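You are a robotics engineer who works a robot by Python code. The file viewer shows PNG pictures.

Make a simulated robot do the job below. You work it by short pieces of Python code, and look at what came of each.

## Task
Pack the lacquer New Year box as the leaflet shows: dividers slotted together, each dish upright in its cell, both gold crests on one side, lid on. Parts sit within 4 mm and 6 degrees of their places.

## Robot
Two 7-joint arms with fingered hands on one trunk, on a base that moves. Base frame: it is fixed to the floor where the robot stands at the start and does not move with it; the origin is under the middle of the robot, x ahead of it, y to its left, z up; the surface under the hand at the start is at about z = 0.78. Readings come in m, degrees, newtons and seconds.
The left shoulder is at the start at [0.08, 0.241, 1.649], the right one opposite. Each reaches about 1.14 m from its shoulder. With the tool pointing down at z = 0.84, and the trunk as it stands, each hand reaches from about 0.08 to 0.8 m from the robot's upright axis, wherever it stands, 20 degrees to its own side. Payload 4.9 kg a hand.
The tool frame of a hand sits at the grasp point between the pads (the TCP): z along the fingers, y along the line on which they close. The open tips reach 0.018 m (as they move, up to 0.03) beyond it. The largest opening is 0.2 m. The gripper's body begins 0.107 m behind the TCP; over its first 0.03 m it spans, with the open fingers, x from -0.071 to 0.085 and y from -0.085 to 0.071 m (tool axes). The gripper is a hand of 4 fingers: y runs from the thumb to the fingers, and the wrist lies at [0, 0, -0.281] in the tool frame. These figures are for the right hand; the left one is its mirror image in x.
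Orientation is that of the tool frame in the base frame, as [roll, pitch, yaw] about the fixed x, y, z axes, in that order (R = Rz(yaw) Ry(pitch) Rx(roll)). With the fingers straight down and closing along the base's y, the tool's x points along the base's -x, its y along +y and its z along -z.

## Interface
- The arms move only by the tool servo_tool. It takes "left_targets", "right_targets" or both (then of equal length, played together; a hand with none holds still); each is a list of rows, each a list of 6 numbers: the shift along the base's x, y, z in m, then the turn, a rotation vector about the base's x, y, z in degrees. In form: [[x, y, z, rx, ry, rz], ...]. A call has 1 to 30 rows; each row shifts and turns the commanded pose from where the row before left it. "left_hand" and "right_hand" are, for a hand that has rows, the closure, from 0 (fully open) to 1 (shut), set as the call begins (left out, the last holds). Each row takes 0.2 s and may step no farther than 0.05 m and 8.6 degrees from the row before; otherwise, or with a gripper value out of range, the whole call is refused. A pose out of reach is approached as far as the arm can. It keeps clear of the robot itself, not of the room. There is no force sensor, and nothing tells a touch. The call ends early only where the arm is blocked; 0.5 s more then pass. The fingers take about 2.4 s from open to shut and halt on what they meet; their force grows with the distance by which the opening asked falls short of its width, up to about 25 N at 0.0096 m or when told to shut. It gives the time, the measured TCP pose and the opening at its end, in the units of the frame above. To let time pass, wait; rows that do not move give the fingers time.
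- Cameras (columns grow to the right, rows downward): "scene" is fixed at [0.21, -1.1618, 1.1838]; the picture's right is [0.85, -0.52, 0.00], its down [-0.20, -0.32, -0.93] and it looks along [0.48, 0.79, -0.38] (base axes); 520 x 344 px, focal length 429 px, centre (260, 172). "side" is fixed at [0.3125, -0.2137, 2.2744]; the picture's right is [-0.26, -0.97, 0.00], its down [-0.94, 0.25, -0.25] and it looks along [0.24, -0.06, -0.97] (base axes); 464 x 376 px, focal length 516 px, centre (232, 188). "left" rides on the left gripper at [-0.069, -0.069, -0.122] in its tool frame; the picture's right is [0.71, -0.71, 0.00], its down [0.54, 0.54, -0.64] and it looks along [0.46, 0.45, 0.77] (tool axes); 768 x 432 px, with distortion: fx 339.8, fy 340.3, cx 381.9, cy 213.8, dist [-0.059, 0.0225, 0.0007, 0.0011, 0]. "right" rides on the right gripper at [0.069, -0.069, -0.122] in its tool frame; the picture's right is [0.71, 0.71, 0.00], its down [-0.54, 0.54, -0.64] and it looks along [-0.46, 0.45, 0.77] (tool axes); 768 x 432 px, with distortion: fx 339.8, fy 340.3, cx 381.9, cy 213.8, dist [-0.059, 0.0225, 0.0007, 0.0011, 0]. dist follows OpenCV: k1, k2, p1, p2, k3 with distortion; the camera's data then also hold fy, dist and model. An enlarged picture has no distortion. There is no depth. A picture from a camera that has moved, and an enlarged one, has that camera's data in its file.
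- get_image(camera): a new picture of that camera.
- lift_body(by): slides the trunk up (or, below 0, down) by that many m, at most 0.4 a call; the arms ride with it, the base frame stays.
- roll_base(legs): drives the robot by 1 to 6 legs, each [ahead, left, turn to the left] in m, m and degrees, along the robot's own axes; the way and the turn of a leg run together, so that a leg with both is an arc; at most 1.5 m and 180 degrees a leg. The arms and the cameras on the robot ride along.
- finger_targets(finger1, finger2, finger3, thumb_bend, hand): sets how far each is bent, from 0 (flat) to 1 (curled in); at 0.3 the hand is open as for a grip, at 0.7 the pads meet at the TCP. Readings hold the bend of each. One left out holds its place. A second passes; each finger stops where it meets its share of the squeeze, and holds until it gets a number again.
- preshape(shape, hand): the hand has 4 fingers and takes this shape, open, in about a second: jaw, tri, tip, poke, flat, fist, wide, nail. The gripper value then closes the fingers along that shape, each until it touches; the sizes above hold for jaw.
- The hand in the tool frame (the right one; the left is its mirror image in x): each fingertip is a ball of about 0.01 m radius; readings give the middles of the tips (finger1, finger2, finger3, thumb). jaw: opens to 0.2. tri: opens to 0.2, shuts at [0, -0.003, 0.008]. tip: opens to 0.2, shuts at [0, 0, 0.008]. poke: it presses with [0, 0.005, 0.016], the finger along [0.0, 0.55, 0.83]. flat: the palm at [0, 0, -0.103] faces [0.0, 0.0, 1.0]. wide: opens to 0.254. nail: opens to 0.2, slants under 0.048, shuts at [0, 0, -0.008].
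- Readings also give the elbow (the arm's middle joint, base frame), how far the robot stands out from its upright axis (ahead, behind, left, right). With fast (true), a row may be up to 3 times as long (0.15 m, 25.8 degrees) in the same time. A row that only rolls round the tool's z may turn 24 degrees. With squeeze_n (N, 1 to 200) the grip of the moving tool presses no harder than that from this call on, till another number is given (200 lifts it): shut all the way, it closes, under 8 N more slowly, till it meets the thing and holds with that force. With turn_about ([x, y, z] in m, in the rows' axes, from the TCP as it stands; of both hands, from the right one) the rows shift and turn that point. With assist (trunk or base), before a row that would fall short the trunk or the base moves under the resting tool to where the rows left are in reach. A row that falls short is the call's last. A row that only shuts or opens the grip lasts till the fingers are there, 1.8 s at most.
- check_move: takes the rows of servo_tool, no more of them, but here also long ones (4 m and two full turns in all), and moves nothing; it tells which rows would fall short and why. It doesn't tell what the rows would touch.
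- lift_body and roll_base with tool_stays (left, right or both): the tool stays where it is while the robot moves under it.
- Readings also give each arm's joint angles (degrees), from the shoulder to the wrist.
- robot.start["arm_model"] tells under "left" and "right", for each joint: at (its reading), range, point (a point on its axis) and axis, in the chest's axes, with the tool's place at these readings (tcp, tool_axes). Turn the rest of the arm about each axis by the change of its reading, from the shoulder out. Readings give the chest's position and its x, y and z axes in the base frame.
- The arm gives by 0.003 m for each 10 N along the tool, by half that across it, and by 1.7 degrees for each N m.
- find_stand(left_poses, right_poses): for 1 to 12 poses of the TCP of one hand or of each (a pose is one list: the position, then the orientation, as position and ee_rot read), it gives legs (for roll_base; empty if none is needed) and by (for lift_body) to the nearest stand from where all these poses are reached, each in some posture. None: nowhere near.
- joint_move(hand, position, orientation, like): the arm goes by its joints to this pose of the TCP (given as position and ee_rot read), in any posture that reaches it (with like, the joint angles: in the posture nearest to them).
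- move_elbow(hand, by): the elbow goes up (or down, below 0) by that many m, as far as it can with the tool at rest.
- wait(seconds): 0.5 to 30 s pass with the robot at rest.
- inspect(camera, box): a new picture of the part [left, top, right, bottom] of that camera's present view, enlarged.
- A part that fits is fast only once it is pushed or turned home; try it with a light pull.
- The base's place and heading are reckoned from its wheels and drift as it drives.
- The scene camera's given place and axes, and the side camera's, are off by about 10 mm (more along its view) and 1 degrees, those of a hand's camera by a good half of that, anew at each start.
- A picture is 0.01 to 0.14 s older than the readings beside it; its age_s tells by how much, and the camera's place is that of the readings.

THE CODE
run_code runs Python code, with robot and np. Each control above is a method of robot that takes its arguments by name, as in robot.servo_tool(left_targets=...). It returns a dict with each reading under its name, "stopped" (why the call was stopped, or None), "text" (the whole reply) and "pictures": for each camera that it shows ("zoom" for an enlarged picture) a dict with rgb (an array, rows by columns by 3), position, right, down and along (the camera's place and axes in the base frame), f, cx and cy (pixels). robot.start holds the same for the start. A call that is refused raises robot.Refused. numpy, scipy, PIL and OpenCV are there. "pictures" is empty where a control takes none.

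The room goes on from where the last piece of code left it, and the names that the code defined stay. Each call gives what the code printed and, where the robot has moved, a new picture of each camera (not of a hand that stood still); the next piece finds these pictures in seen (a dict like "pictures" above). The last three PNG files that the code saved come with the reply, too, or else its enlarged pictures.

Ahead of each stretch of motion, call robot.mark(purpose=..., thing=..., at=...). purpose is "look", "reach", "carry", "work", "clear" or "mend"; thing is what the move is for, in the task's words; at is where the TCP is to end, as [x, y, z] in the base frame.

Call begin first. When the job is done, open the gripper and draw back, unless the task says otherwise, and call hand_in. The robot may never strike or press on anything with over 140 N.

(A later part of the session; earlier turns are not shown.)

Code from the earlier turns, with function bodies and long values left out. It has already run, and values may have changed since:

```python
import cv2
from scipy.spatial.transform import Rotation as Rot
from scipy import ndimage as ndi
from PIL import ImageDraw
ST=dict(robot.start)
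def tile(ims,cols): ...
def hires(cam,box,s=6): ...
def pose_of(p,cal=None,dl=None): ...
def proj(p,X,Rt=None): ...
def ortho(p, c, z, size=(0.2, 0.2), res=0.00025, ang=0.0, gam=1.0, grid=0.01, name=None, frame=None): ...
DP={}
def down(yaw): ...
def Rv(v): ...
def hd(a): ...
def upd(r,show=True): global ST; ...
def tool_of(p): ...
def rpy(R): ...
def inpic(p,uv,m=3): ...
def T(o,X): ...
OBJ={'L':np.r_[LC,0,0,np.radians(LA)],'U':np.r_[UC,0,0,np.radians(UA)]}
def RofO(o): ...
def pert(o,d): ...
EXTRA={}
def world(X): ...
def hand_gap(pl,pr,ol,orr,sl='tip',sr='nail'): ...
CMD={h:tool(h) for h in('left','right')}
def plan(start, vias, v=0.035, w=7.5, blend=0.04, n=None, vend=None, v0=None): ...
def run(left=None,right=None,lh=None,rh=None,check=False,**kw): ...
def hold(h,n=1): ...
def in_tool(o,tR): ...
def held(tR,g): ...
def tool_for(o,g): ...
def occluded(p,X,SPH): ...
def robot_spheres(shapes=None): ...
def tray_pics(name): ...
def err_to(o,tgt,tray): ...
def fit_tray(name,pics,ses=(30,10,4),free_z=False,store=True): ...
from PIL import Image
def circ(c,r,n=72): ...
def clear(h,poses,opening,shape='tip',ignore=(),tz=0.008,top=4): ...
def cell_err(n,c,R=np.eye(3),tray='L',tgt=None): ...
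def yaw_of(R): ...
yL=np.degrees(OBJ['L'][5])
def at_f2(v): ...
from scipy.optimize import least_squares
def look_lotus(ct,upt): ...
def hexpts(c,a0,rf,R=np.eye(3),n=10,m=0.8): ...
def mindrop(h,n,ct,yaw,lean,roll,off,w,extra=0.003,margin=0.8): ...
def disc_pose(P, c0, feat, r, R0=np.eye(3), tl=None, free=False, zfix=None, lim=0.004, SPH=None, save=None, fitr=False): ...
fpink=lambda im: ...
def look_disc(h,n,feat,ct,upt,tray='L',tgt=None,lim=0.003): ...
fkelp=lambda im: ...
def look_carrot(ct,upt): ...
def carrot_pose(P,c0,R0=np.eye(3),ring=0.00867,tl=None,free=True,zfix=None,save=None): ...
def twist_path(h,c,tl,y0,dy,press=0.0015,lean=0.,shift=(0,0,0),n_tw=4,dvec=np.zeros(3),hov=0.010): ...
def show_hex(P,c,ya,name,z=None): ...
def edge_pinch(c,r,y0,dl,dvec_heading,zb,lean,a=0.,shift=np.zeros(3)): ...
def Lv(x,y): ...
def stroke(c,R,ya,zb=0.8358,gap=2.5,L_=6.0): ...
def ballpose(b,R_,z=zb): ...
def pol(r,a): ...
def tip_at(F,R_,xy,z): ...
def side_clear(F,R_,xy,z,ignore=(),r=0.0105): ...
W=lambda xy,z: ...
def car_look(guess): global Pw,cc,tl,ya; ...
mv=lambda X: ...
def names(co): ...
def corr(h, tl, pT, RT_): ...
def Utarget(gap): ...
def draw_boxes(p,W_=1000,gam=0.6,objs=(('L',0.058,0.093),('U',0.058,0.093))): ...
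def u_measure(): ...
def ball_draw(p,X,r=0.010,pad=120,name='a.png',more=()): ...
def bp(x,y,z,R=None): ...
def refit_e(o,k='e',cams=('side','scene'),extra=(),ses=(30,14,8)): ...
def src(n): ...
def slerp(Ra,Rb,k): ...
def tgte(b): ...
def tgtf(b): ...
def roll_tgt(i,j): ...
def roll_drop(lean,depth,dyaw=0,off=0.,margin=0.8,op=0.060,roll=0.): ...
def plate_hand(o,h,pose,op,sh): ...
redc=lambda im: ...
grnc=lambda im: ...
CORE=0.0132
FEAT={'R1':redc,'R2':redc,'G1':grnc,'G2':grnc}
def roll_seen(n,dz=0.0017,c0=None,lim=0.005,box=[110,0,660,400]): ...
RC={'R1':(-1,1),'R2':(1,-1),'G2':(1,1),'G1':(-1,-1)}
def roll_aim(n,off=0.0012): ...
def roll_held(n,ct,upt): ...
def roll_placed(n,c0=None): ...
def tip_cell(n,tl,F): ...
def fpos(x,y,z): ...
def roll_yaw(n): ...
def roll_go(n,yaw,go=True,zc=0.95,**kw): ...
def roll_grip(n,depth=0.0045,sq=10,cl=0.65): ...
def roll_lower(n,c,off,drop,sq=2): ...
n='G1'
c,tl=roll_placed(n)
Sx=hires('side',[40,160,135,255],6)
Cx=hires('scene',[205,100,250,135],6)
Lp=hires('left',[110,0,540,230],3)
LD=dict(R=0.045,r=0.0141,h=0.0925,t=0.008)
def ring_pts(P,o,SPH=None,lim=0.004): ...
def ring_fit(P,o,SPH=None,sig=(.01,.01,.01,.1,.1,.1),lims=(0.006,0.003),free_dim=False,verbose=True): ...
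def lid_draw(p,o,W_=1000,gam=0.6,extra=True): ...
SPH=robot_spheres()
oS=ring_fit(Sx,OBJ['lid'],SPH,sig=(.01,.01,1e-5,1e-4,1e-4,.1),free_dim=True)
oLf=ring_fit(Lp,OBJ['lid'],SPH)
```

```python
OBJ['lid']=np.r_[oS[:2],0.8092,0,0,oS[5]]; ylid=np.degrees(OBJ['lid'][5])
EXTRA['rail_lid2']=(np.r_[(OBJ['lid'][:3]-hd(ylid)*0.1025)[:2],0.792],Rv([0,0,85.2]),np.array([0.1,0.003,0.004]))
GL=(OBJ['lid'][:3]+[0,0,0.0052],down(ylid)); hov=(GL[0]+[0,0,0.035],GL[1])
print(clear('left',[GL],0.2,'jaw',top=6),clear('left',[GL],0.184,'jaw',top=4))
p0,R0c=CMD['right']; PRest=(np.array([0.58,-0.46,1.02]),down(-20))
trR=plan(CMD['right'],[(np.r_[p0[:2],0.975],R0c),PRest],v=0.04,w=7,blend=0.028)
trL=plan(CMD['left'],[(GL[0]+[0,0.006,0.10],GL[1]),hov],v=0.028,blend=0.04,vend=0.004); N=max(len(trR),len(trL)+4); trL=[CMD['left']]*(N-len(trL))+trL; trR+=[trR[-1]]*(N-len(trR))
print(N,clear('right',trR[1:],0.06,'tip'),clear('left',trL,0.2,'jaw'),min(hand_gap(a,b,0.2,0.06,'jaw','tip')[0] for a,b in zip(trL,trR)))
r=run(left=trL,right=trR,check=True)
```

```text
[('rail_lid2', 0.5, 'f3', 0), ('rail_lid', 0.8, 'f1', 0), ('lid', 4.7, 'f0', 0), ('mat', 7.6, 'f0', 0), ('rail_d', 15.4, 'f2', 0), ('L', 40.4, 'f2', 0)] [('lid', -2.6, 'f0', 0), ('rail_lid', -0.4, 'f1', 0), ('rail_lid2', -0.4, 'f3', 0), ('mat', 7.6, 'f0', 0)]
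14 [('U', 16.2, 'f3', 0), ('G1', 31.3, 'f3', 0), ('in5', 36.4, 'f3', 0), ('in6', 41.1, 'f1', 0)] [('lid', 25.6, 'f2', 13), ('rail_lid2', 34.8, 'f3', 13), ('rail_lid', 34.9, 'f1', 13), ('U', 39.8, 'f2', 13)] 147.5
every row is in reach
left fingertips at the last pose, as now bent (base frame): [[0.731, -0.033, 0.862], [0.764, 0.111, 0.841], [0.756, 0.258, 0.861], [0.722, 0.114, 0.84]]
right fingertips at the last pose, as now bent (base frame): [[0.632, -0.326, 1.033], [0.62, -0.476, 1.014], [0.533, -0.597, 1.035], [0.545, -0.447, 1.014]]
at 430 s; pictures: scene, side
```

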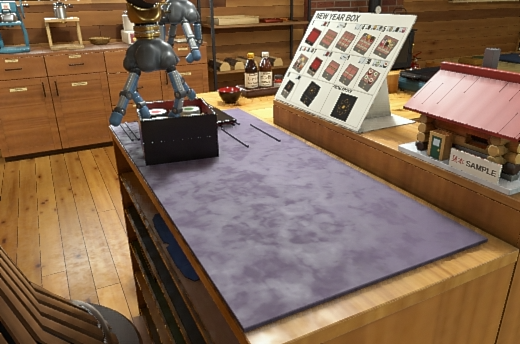

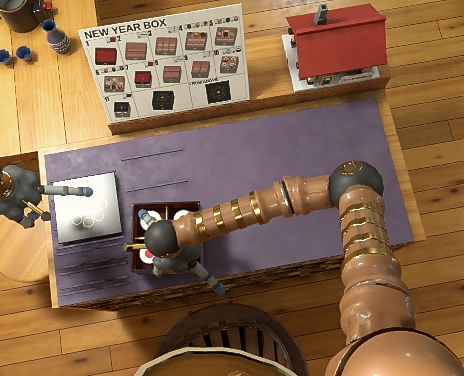

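```python
robot.mark(purpose='reach',thing='lid',at=GL[0].tolist())
upd(robot.preshape(shape='jaw',hand='left'))
run(left=trL,right=trR)
St,Ct=tray_pics('U'); fit_tray('U',[St,Ct],free_z=True,store=False); fit_tray('U',[St,Ct])
for k in RC:
    t=roll_tgt(*RC[k]); c1,_=disc_pose(St,t,FEAT[k],CORE,lim=0.005,zfix=t[2],fitr=True); c1,_=disc_pose(St,c1,FEAT[k],CORE,lim=0.003,zfix=t[2],fitr=True); cell_err(k,c1,tray='L',tgt=t); DP[k]=c1
ortho(St,OBJ['U'][:2],OBJ['U'][2]-0.017,(0.2,0.2),0.00025,ang=yL,name='a.png')
Lp=hires('left',[110,0,660,400],2); SPH=robot_spheres(); oh_=ring_fit(Lp,OBJ['lid'],SPH); gl=in_tool(oh_,tool_of(Lp)); print(gl[0]*1000,rpy(gl[1]))
lid_draw(Lp,oh_,1100,extra=False).save('b.png')
Cs=hires('scene',[130,85,230,175],6); draw_boxes(Cs).save('c.png')
```

```text
left t=434.8 [0.7434 0.112  0.85  ] err mm [1.4 0.3 0.6] deg [-0.31 -0.15  0.05] open 0.1998 q [50.7, 52.9, -107.0, 80.7, 53.9, -70.4, 37.2] chest z 1.5695
   tips [[-0.1106, -0.0004, 0.0079], [-0.0002, 0.1101, 0.008], [0.1104, 0.0, 0.0075], [0.0001, -0.1103, 0.0083]] [0.3, 0.3, 0.3, 0.3]
right t=434.8 [ 0.5821 -0.4604  1.0234] err mm [ 2.1 -0.4  3.4] deg [-0.05  0.19  0.11] open 0.0619 q [64.7, 86.6, -127.4, 123.2, 64.1, -61.7, 86.2] chest z 1.5695
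   tips [[0.1428, 0.0001, -0.0096], [-0.0013, 0.0401, 0.0077], [-0.1442, 0.0004, -0.0106], [0.0007, -0.0406, 0.0076]] [0.0, 0.58, 0.0, 0.58]
tray U [ 0.5806 -0.1001  0.9045] moved mm [-0.15 -0.33  0.73] deg -0.1 [('si+x', 0.5), ('si-y', 0.7), ('si-x', 0.7), ('si+y', 0.3), ('sc+x', 1.7), ('sc-y', 0.9), ('sc-x', 2.1), ('sc+y', 0.2)]
tray U [ 0.5808 -0.1     0.9038] moved mm [ 0.04 -0.21  0.08] deg -0.07 [('si+x', 0.3), ('si-y', 0.6), ('si-x', 0.8), ('si+y', 0.4), ('sc+x', 0.4), ('sc-y', 0.2), ('sc-x', 2.9), ('sc+y', 0.5)]
disc 120 inl 120 moved [ 0.5  1.2  0.  -0.   0. ] r 13.19
disc 120 inl 120 moved [ 0. -0.  0. -0.  0.] r 13.19
R1 top off [0.2 1.2 0. ] bottom off [0.2 1.2 0. ]
disc 120 inl 120 moved [ 0.3 -2.2  0.   0.   0. ] r 13.19
disc 120 inl 120 moved [-0. -0. -0.  0.  0.] r 13.18
R2 top off [ 0.8 -2.   0. ] bottom off [ 0.8 -2.   0. ]
disc 120 inl 120 moved [ 0.2 -1.2  0.  -0.   0. ] r 13.22
disc 120 inl 120 moved [ 0. -0. -0. -0.  0.] r 13.22
G2 top off [ 0.5 -1.1  0. ] bottom off [ 0.5 -1.1  0. ]
disc 120 inl 120 moved [ 1.3 -0.8  0.   0.  -0. ] r 13.22
disc 120 inl 120 moved [-0. -0. -0. -0.  0.] r 13.21
G1 top off [ 1.5 -0.4  0. ] bottom off [ 1.5 -0.4  0. ]
left rings [48 48 48 48 48 48 48 48] res 0.42 moved [ 1.39 -0.89  0.82] [ 0.06  0.02 -0.06] dim [-0.    0.02]
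[-1.1245 -0.1447 39.9448] [-179.6447   -0.1971   90.1066]
at 435 s; pictures: scene, right, left, side, a.png, b.png, c.png
```

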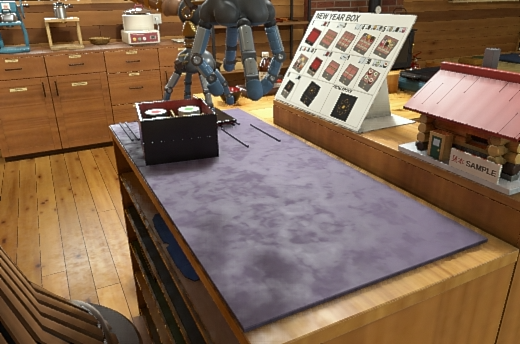

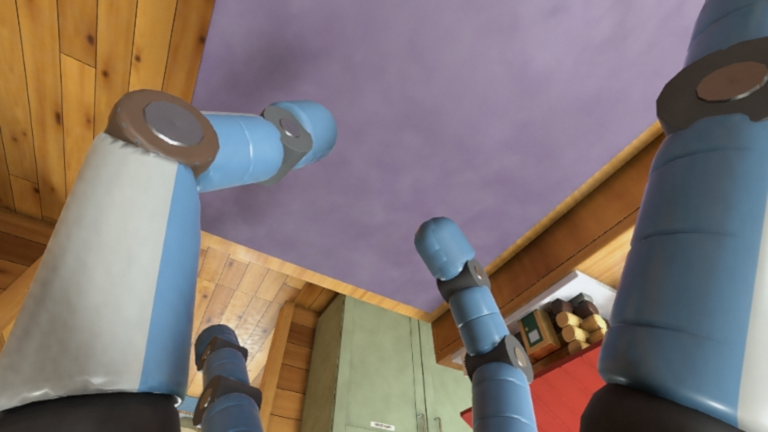

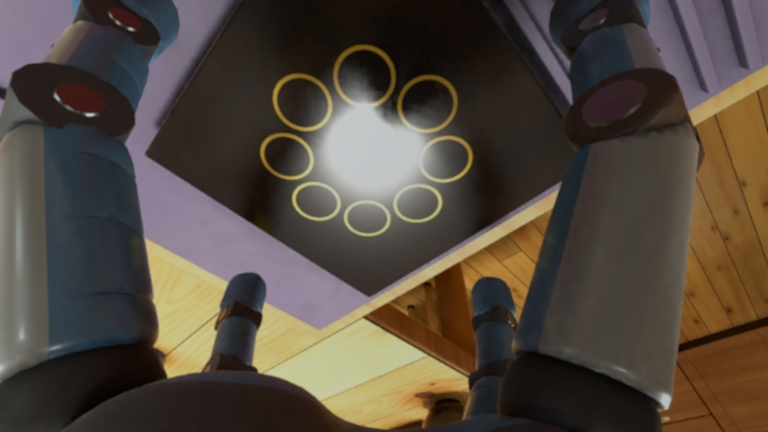

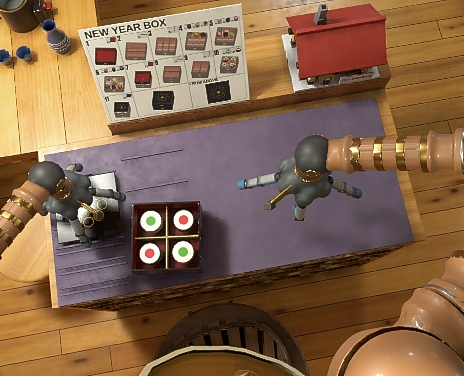

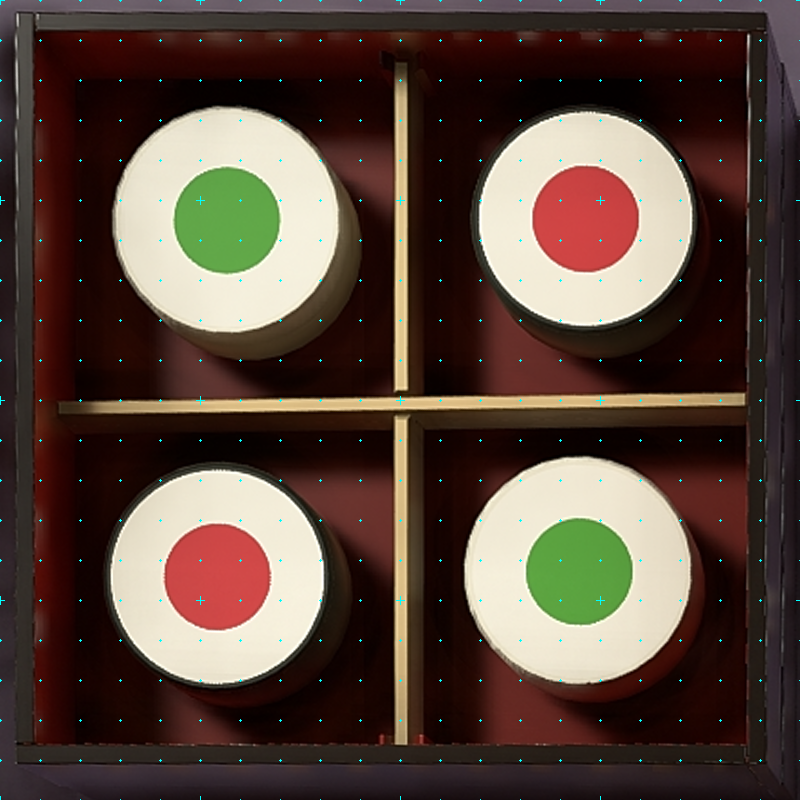

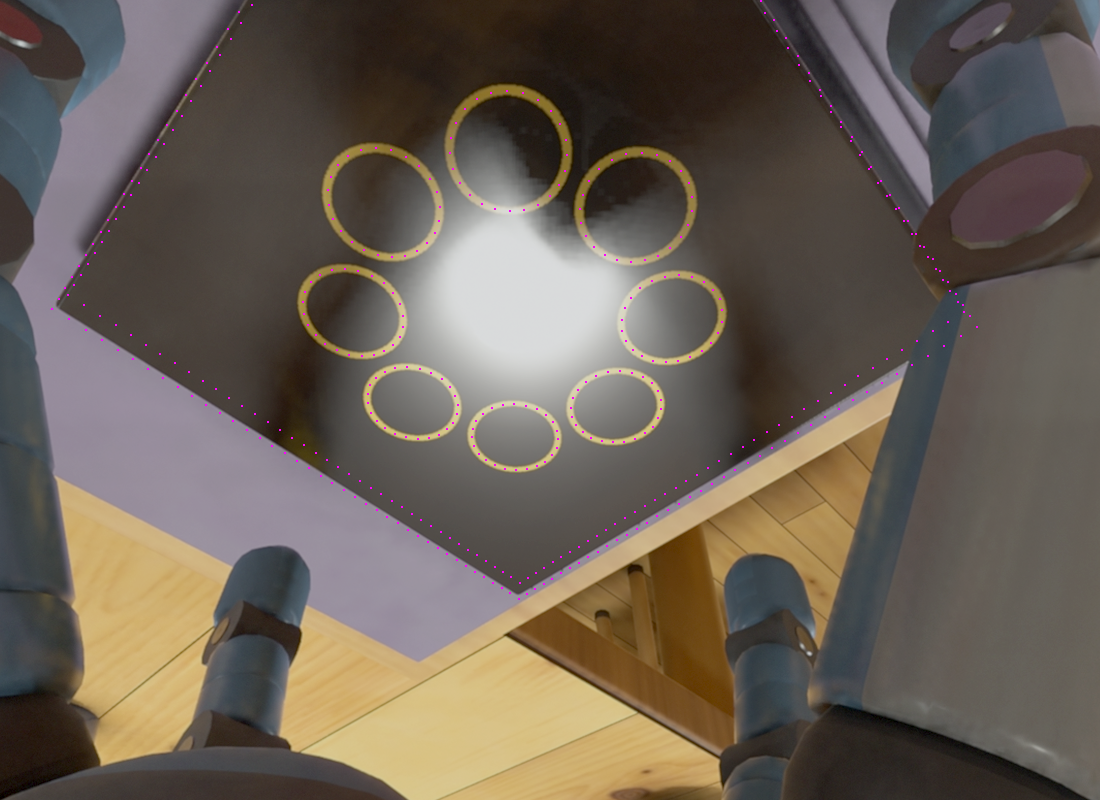

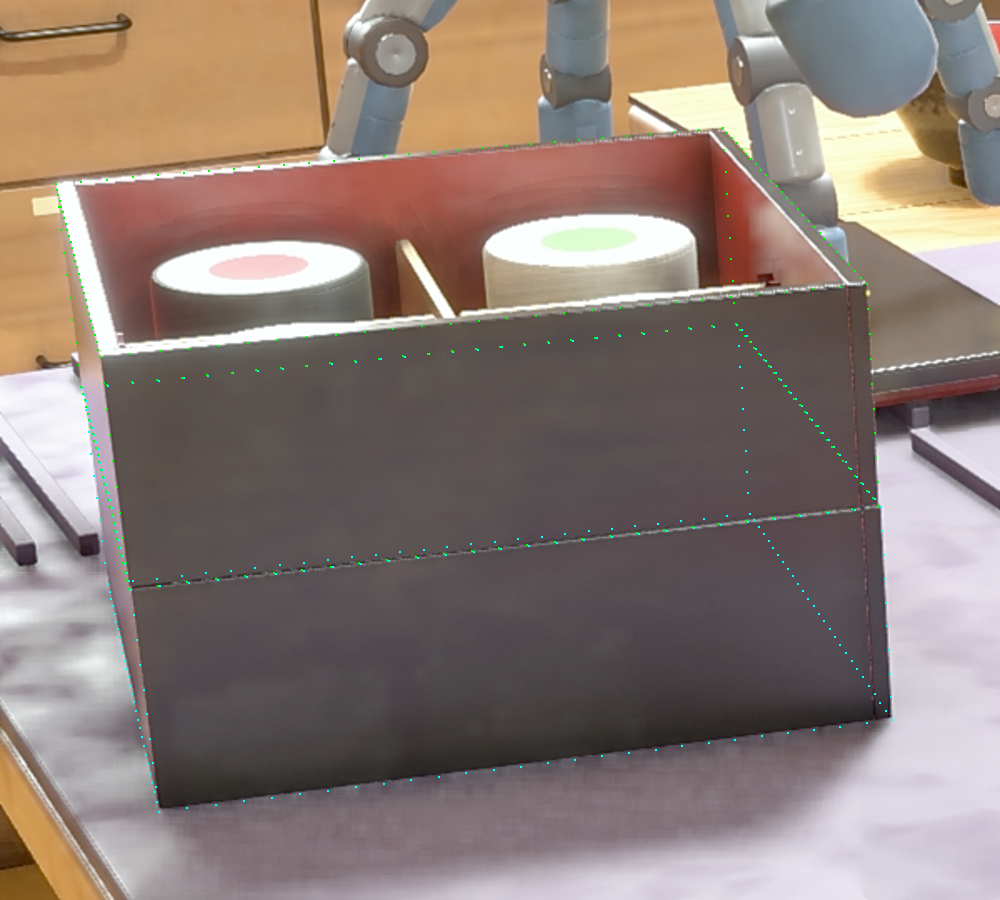

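```python
g_want=(np.array([0,0,0.0050]),np.array([[0,1.,0],[1,0,0],[0,0,-1]]))
tlr=tool_of(Lp); pT,RT__=tool_for(oh_,g_want); g=corr('left',tlr,pT,RT__); print((g[0]-CMD['left'][0])*1000,np.degrees(Rot.from_matrix(g[1]@CMD['left'][1].T).as_rotvec()))
p0=CMD['left'][0]; d=g[0]-p0
run(left=plan(CMD['left'],[(p0+[d[0],d[1],d[2]*0.5],g[1]),g],v=0.012,v0=0.004,blend=0.006,vend=0.0015))
Lp=hires('left',[110,0,660,400],2); SPH=robot_spheres(); oh_=ring_fit(Lp,OBJ['lid'],SPH); gl=in_tool(oh_,tool_of(Lp)); print(gl[0]*1000,rpy(gl[1]))
Cx=hires('scene',[205,95,255,135],6); Image.fromarray((255*(Cx['rgb']/255.)**0.6).astype(np.uint8)).resize((1100,880),Image.BICUBIC).save('b.png')
lid_draw(Lp,oh_,1100,extra=False).save('a.png')
```

```text
[ -0.1318  -1.331  -34.9387] [ 0.3713  0.1651 -0.1071]
left t=436.1 [0.7422 0.1113 0.8152] err mm [0.5 1.  0.8] deg [0.06 0.01 0.18] open 0.1998 q [48.2, 51.2, -107.6, 75.4, 53.4, -67.4, 36.3] chest z 1.5687
   tips [[-0.1106, -0.0004, 0.0079], [-0.0002, 0.1101, 0.008], [0.1104, 0.0, 0.0075], [0.0001, -0.1103, 0.0083]] [0.3, 0.3, 0.3, 0.3]
left rings [48 48 48 48 48 48 48 48] res 0.42 moved [0.65 0.01 0.93] [ 0.1   0.08 -0.02] dim [-0.    0.03]
[0.3163 0.3237 5.1169] [179.6865   0.1325  90.0896]
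at 436 s; pictures: scene, left, side, b.png, a.png
```

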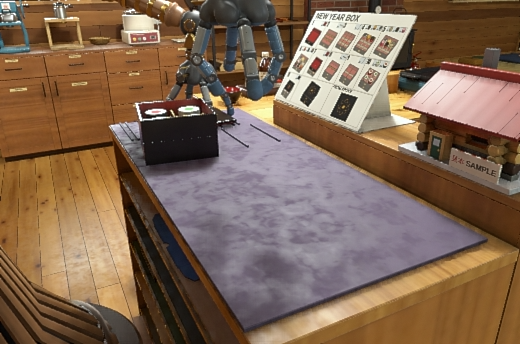

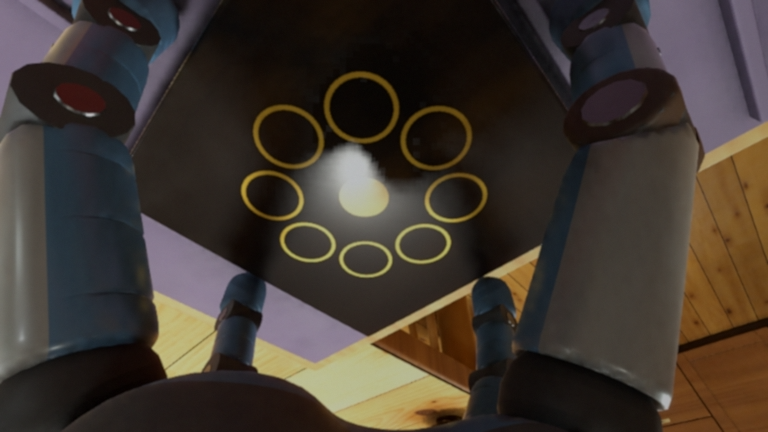

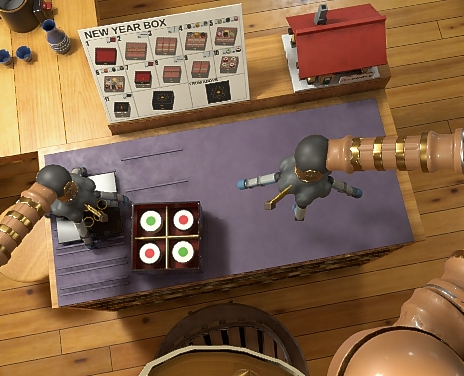

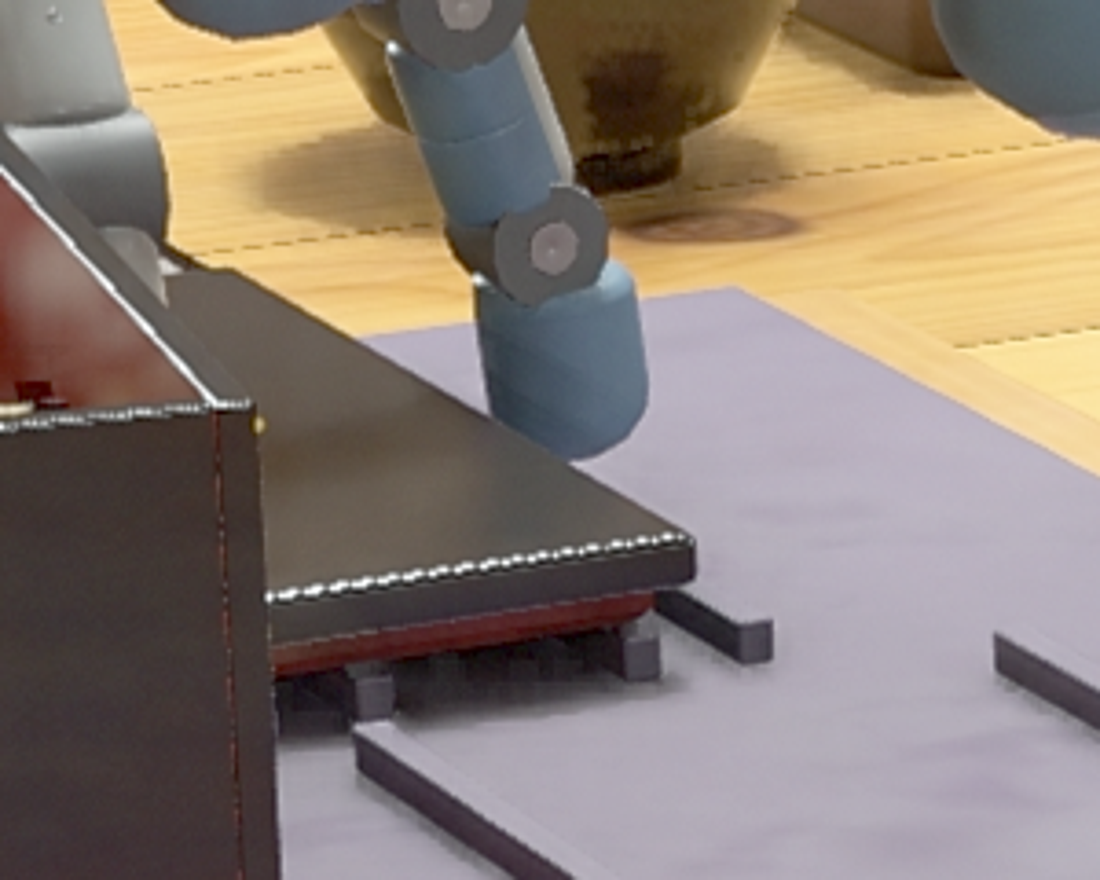

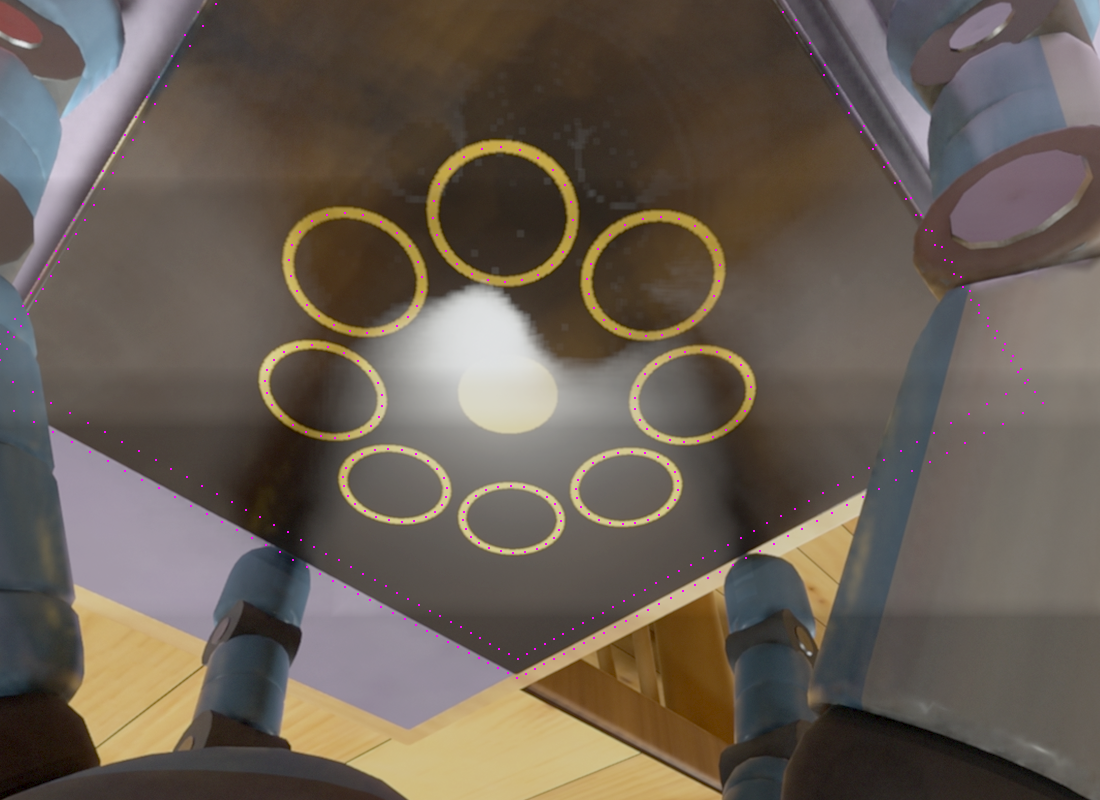

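```python
run(left=hold('left'),lh=0.16,squeeze_n=14)
Lp=hires('left',[110,0,660,400],2); SPH=robot_spheres(); oh_=ring_fit(Lp,OBJ['lid'],SPH); gl=in_tool(oh_,tool_of(Lp)); print(gl[0]*1000,rpy(gl[1]))
Cx=hires('scene',[205,95,255,135],6); Image.fromarray((255*(Cx['rgb']/255.)**0.6).astype(np.uint8)).resize((1100,880),Image.BICUBIC).save('b.png')
def lid_tgt(gap): return np.r_[OBJ['U'][:2],OBJ['U'][2]+LD['t']+gap,0,0,OBJ['U'][5]-np.pi/2]
TL=tool_for(lid_tgt(0.013),gl); print(TL[0],yaw_of(TL[1]))
p0,R0c=CMD['left']; off=p0-(OBJ['lid'][:3]+[0,0,gl[0][2]]); print('cmd minus true',off*1000)
gc=(TL[0]+off,TL[1]@tool_for(OBJ['lid'],gl)[1].T@R0c)
tr=plan(CMD['left'],[(np.r_[p0[:2],0.952],R0c),(np.r_[gc[0][:2],0.952],gc[1]),gc],v=0.035,w=6,blend=0.016,v0=0.003,vend=0.002)
pts=np.array([[x,y,-0.0135] for x in np.linspace(-.093,.093,11) for y in np.linspace(-.093,.093,11)]); mins=[]
for p,R_ in tr:
    dd=world(T(held((p-off,R_),gl),pts)); mins.append(min((round(float(v.min())*1000,1),k) for k,v in dd.items() if k!='lid' and k[:4]!='rail' and k!='mat'))
print(len(tr),mins,clear('left',tr[2:],0.184,'jaw',ignore=('lid',)),min(hand_gap(a,CMD['right'],0.184,0.06,'jaw','tip')[0] for a in tr))
r=run(left=tr+[(gc[0]-[0,0,0.013],gc[1])],check=True)
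```

```text
left t=437.4 [0.7418 0.1117 0.8146] err mm [-0.   1.4  0.1] deg [-0.02  0.24  0.15] open 0.183 q [47.9, 51.3, -107.4, 75.1, 53.7, -67.6, 36.1] chest z 1.5687
   tips [[-0.0998, -0.0009, 0.0089], [-0.0009, 0.0999, 0.008], [0.1004, -0.0005, 0.0091], [-0.0004, -0.1005, 0.0098]] [0.34, 0.34, 0.34, 0.33]
left rings [48 48 48 48 48 48 48 48] res 0.41 moved [-1.13  0.36 -0.12] [0.   0.02 0.01] dim [-0.    0.03]
[ 0.3178 -0.9422  5.4906] [179.6877   0.4202  90.0299]
[ 0.5817 -0.1005  0.9303] -13.570008942322042
cmd minus true [-0.1318 -1.331  -0.2293]
15 [(45.9, 'L'), (45.9, 'L'), (45.1, 'U'), (45.1, 'U'), (48.3, 'U'), (31.2, 'U'), (29.0, 'U'), (29.3, 'U'), (29.0, 'U'), (29.2, 'U'), (29.2, 'U'), (29.3, 'U'), (26.5, 'U'), (13.1, 'U'), (7.1, 'U')] [('U', 9.4, 'f3', 12), ('in6', 32.4, 'f2', 12), ('in5', 32.9, 'f3', 12), ('R1', 45.4, 'f0', 12)] 127.4
every row is in reach
left fingertips at the last pose, as now bent (base frame): [[0.558, -0.198, 0.907], [0.679, -0.125, 0.908], [0.606, -0.004, 0.908], [0.485, -0.077, 0.908]]
at 437 s; pictures: scene, left, side, b.png
```

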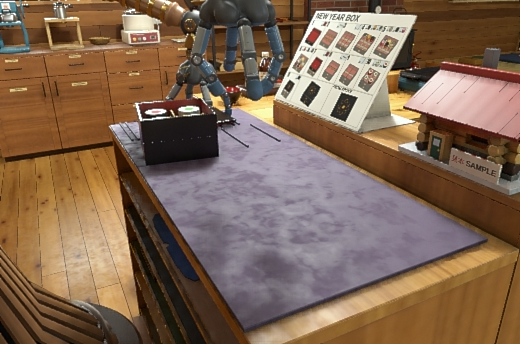

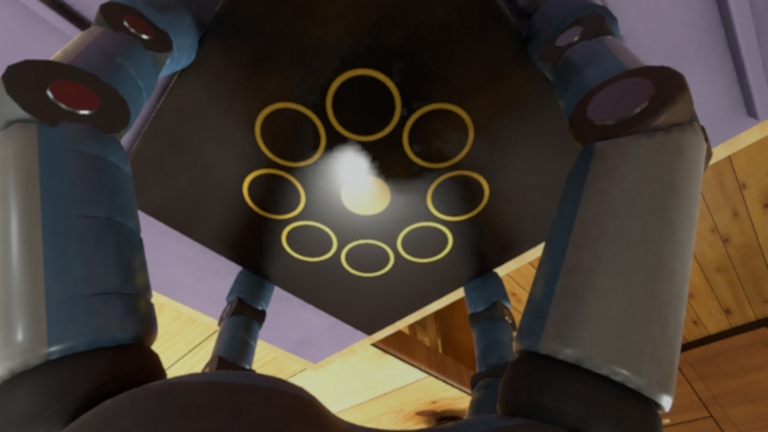

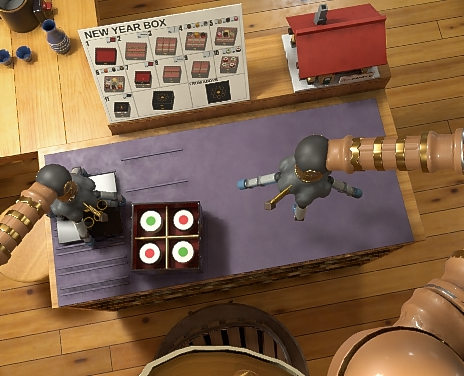

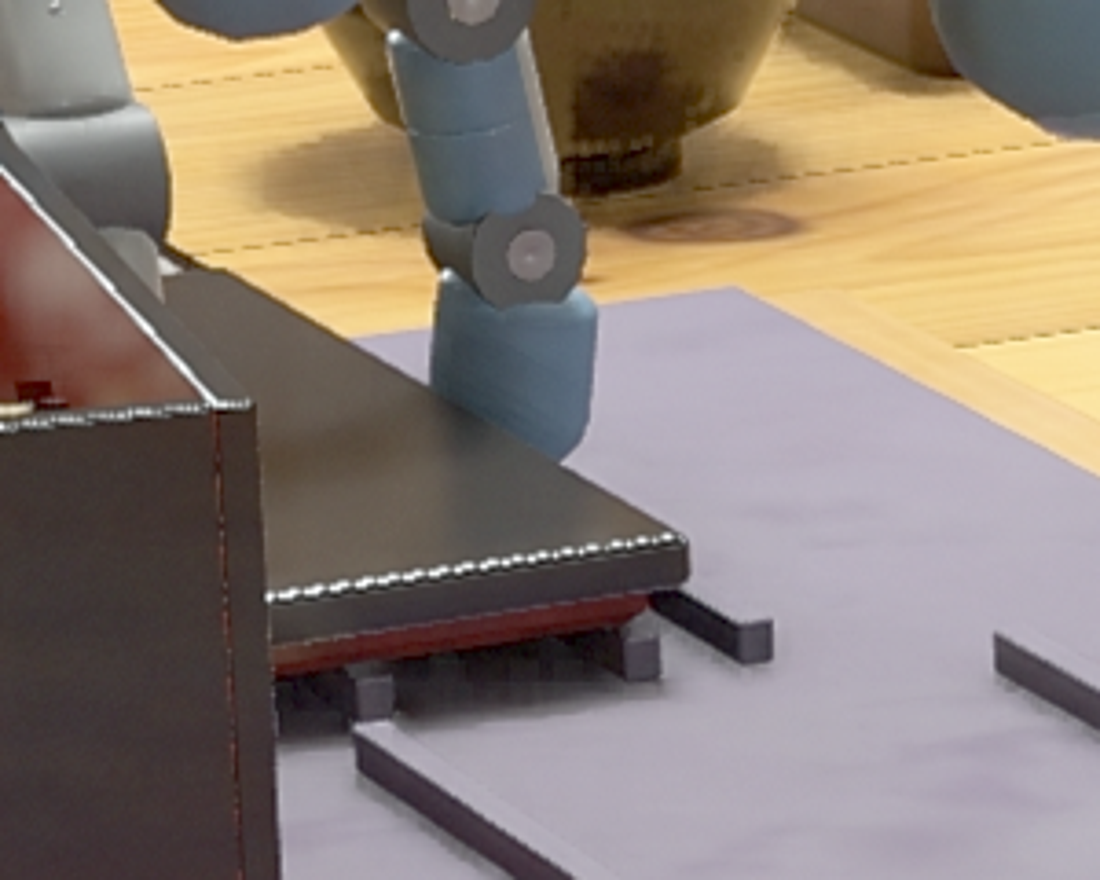

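```python
robot.mark(purpose='carry',thing='lid',at=(gc[0]-[0,0,0.013]).tolist())
run(left=[(p0+[0,0,z],R0c) for z in (0.003,0.007,0.012)])
Lp=hires('left',[110,0,660,400],2); SPH=robot_spheres(); oh_=ring_fit(Lp,held(tool_of(Lp),gl),SPH); gl2=in_tool(oh_,tool_of(Lp)); print(gl2[0]*1000,rpy(gl2[1]))
Cx=hires('scene',[205,95,255,135],6); Image.fromarray((255*(Cx['rgb']/255.)**0.6).astype(np.uint8)).resize((1100,880),Image.BICUBIC).save('b.png')
```

```text
left t=438.4 [0.7421 0.1103 0.8254] err mm [ 0.3 -0.  -1.1] deg [-0.01 -0.    0.15] open 0.1829 q [48.9, 51.8, -107.4, 77.3, 53.3, -68.7, 36.8] chest z 1.5687
   tips [[-0.0998, -0.0009, 0.0089], [-0.0001, 0.098, 0.0091], [0.1004, -0.0005, 0.0091], [-0.0004, -0.1005, 0.0098]] [0.34, 0.34, 0.34, 0.33]
left rings [48 48 48 48 48 48 48 48] res 0.42 moved [-0.05  0.01 -0.13] [ 0.03 -0.06  0.  ] dim [-0.    0.03]
[ 0.3279 -0.9954  5.6253] [179.7195   0.4847  90.0272]
at 438 s; pictures: scene, left, side, b.png
```

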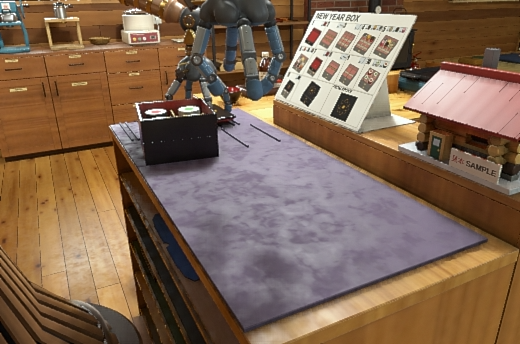

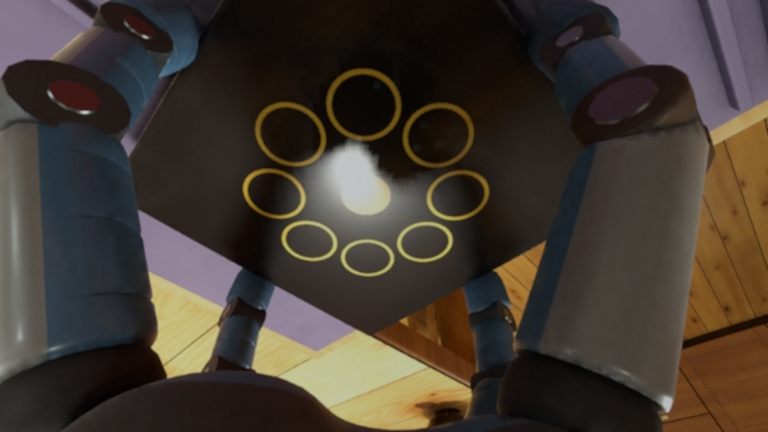

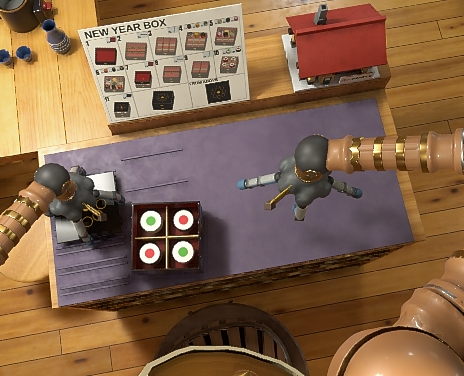

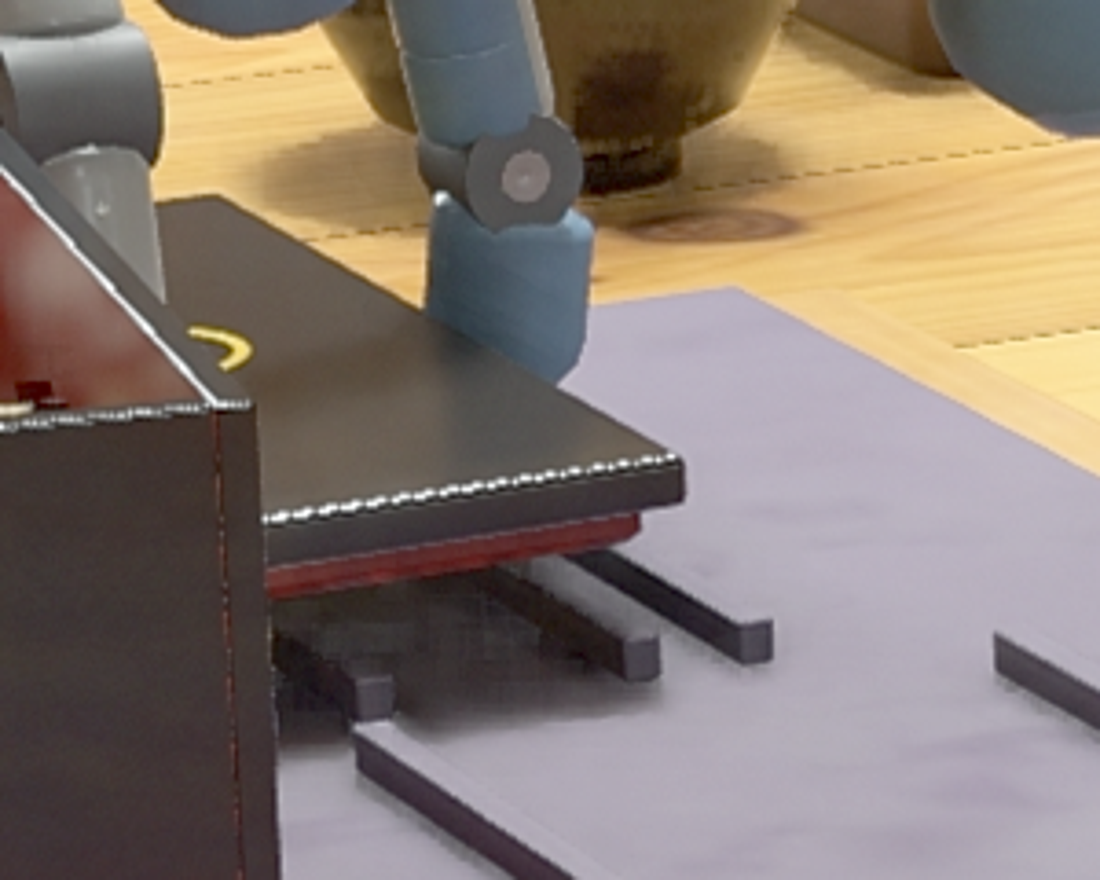

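```python
gl=gl2; TL=tool_for(lid_tgt(0.013),gl); gc=(TL[0]+off+[0,0,0.0005],gc[1])
tr=plan(CMD['left'],[(np.r_[p0[:2],0.952],R0c),(np.r_[gc[0][:2],0.952],gc[1]),gc],v=0.033,w=6,blend=0.016,v0=0.005,vend=0.002)
run(left=tr); OBJ_lid0=OBJ['lid'].copy()
Lp=hires('left',[110,0,660,400],2); SPH=robot_spheres(); oh_=ring_fit(Lp,held(tool_of(Lp),gl),SPH); gl2=in_tool(oh_,tool_of(Lp)); print(gl2[0]*1000,rpy(gl2[1])); print('by arm',err_to(oh_,lid_tgt(0),'L'))
Sd=hires('side',[115,185,220,285],6); Cs=hires('scene',[125,80,235,175],6)
lid_draw(Sd,oh_,1000).save('a.png'); lid_draw(Cs,oh_,1200).save('b.png')
```

```text
left t=441.8 [ 0.5813 -0.1029  0.9305] err mm [-0.3 -1.  -0.2] deg [-0.05  0.03  0.17] open 0.1829 q [40.8, 49.8, -111.6, 108.0, 45.2, -86.4, 63.2] chest z 1.5697
   tips [[-0.0999, 0.0003, 0.0092], [-0.0001, 0.098, 0.0091], [0.1004, -0.0005, 0.0091], [-0.0004, -0.1005, 0.0098]] [0.34, 0.34, 0.34, 0.33]
left rings [48 48 33 36 45 48 48 48] res 0.45 moved [ 0.04  0.   -0.01] [-0.02  0.    0.05] dim [-0.    0.03]
[ 0.3308 -0.9556  5.6387] [179.7017   0.48    89.9725]
by arm (array([ 0.24, -2.4 , 13.03]), array([ 0.  , -0.26,  0.09]))
at 442 s; pictures: scene, left, side, a.png, b.png
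```

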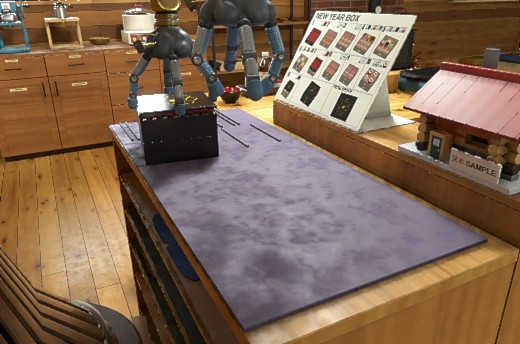

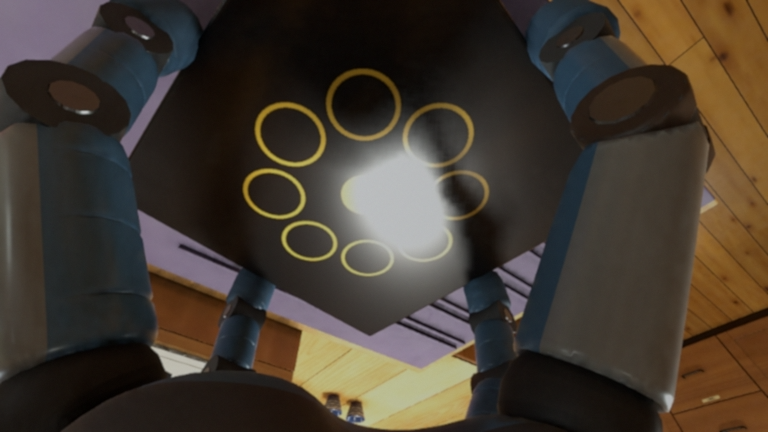

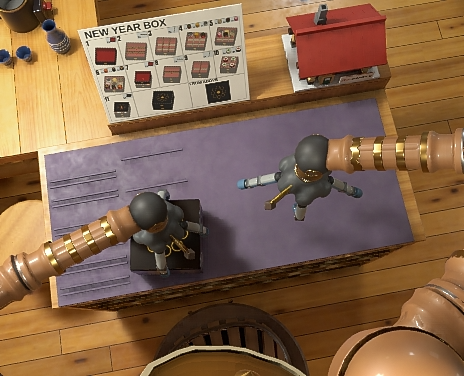

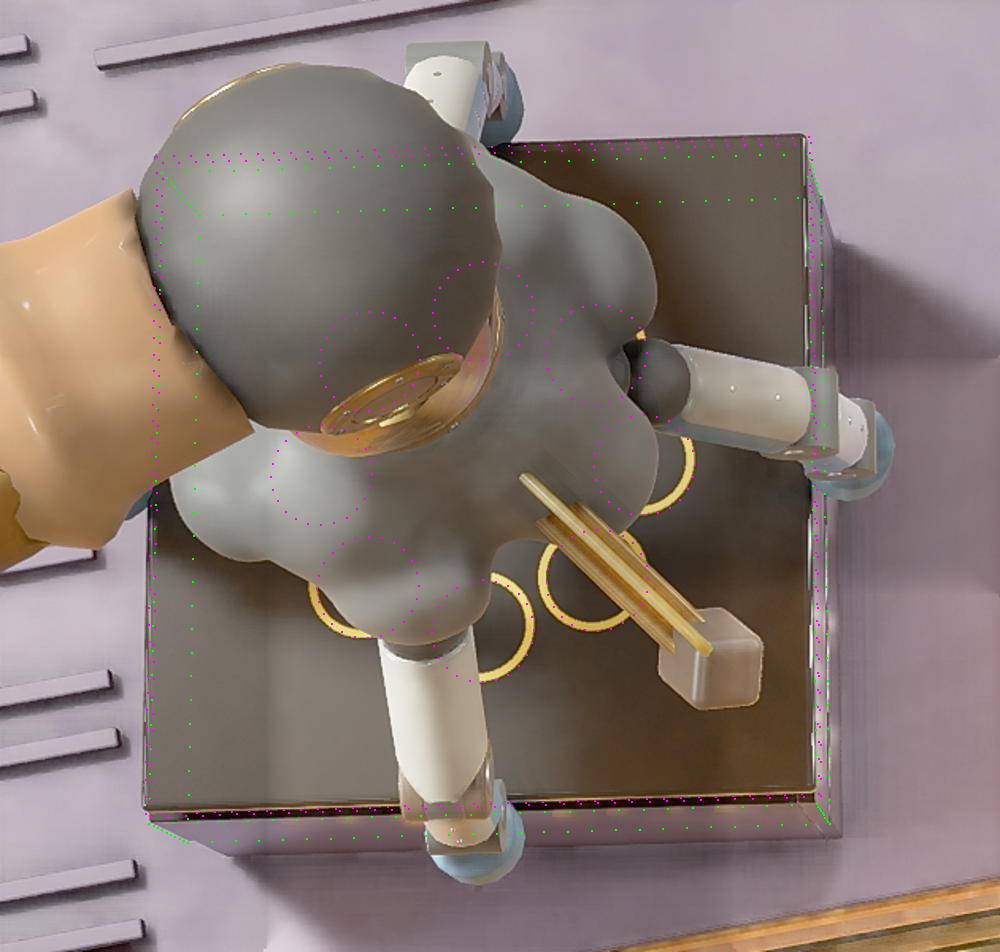

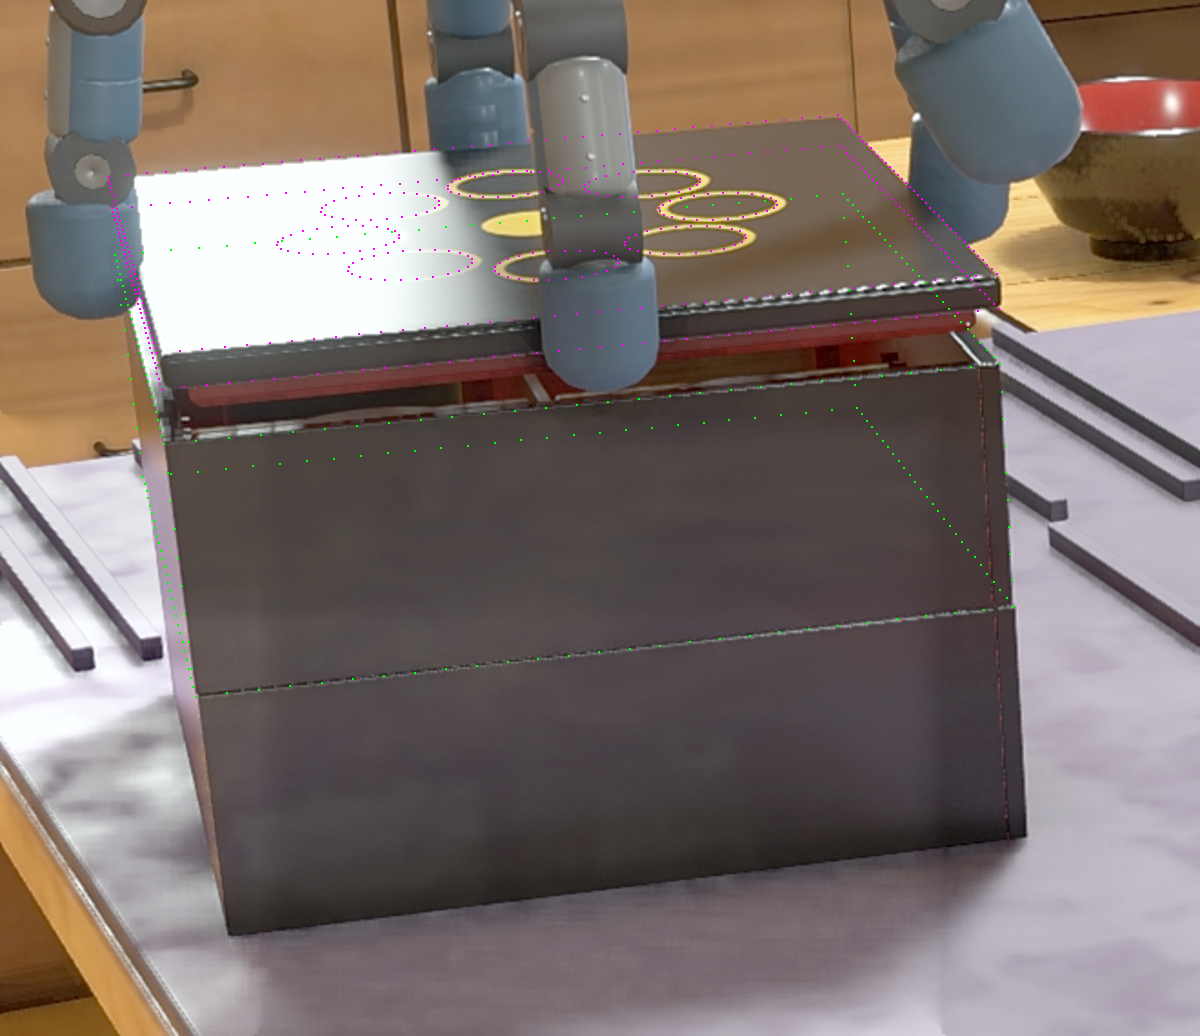

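```python
def ring_fit2(Ps,o,SPH=None,sig=(.01,.01,.01,.004,.004,.1),lims=(0.005,0.003)):
    o0=o.copy()
    for lim in lims:
        data=[(P,ring_pts(P,o,SPH,lim)) for P in Ps]; data=[(P,d_) for P,d_ in data if d_ is not None and len(d_[0])]
        def f(d):
            oo=pert(o0,d); R=RofO(oo); r=[]
            for P,(K,D,t) in data:
                ck=np.c_[np.cos(K*np.pi/4),np.sin(K*np.pi/4),0*K]; Y=(t+D*(((oo[:3]-t)@R[:,2])/(D@R[:,2]))[:,None]-oo[:3])@R
                r.append((np.linalg.norm(Y-ck*LD['R'],axis=1)-LD['r'])/(0.0002 if P['cam']=='side' else 0.0004))
            return np.concatenate(r+[d/np.array(sig)])
        s=least_squares(f,np.zeros(6),x_scale=[.001]*3+[.01]*3,loss='soft_l1'); s=least_squares(f,s.x,x_scale=[.001]*3+[.01]*3,loss='cauchy'); o=pert(o0,s.x)
    print([(P['cam'],len(d_[0])) for P,d_ in data],'res',np.median(np.abs(s.fun[:-6])).round(2)); return o
def lid_measure(o,names=('a.png','b.png')):
    SPH=robot_spheres(); Sd=hires('side',[115,185,220,285],6); Cs=hires('scene',[125,80,235,175],6)
    o=ring_fit2([Sd,Cs],o,SPH); print('lid off',err_to(o,lid_tgt(0),'L')); lid_draw(Sd,o,1000).save(names[0]); lid_draw(Cs,o,1200).save(names[1]); return o
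ol=lid_measure(oh_)
Cz=hires('scene',[135,105,160,128],6); Cz2=hires('scene',[203,98,225,120],6)
tile([lid_draw(Cz,ol,600),lid_draw(Cz2,ol,600)],2).save('c.png')
```

```text
[('side', 69), ('scene', 177)] res 0.29
lid off (array([ 1.45, -1.25, 12.5 ]), array([ 0.06, -0.35,  0.11]))
at 442 s; pictures: a.png, b.png, c.png
```

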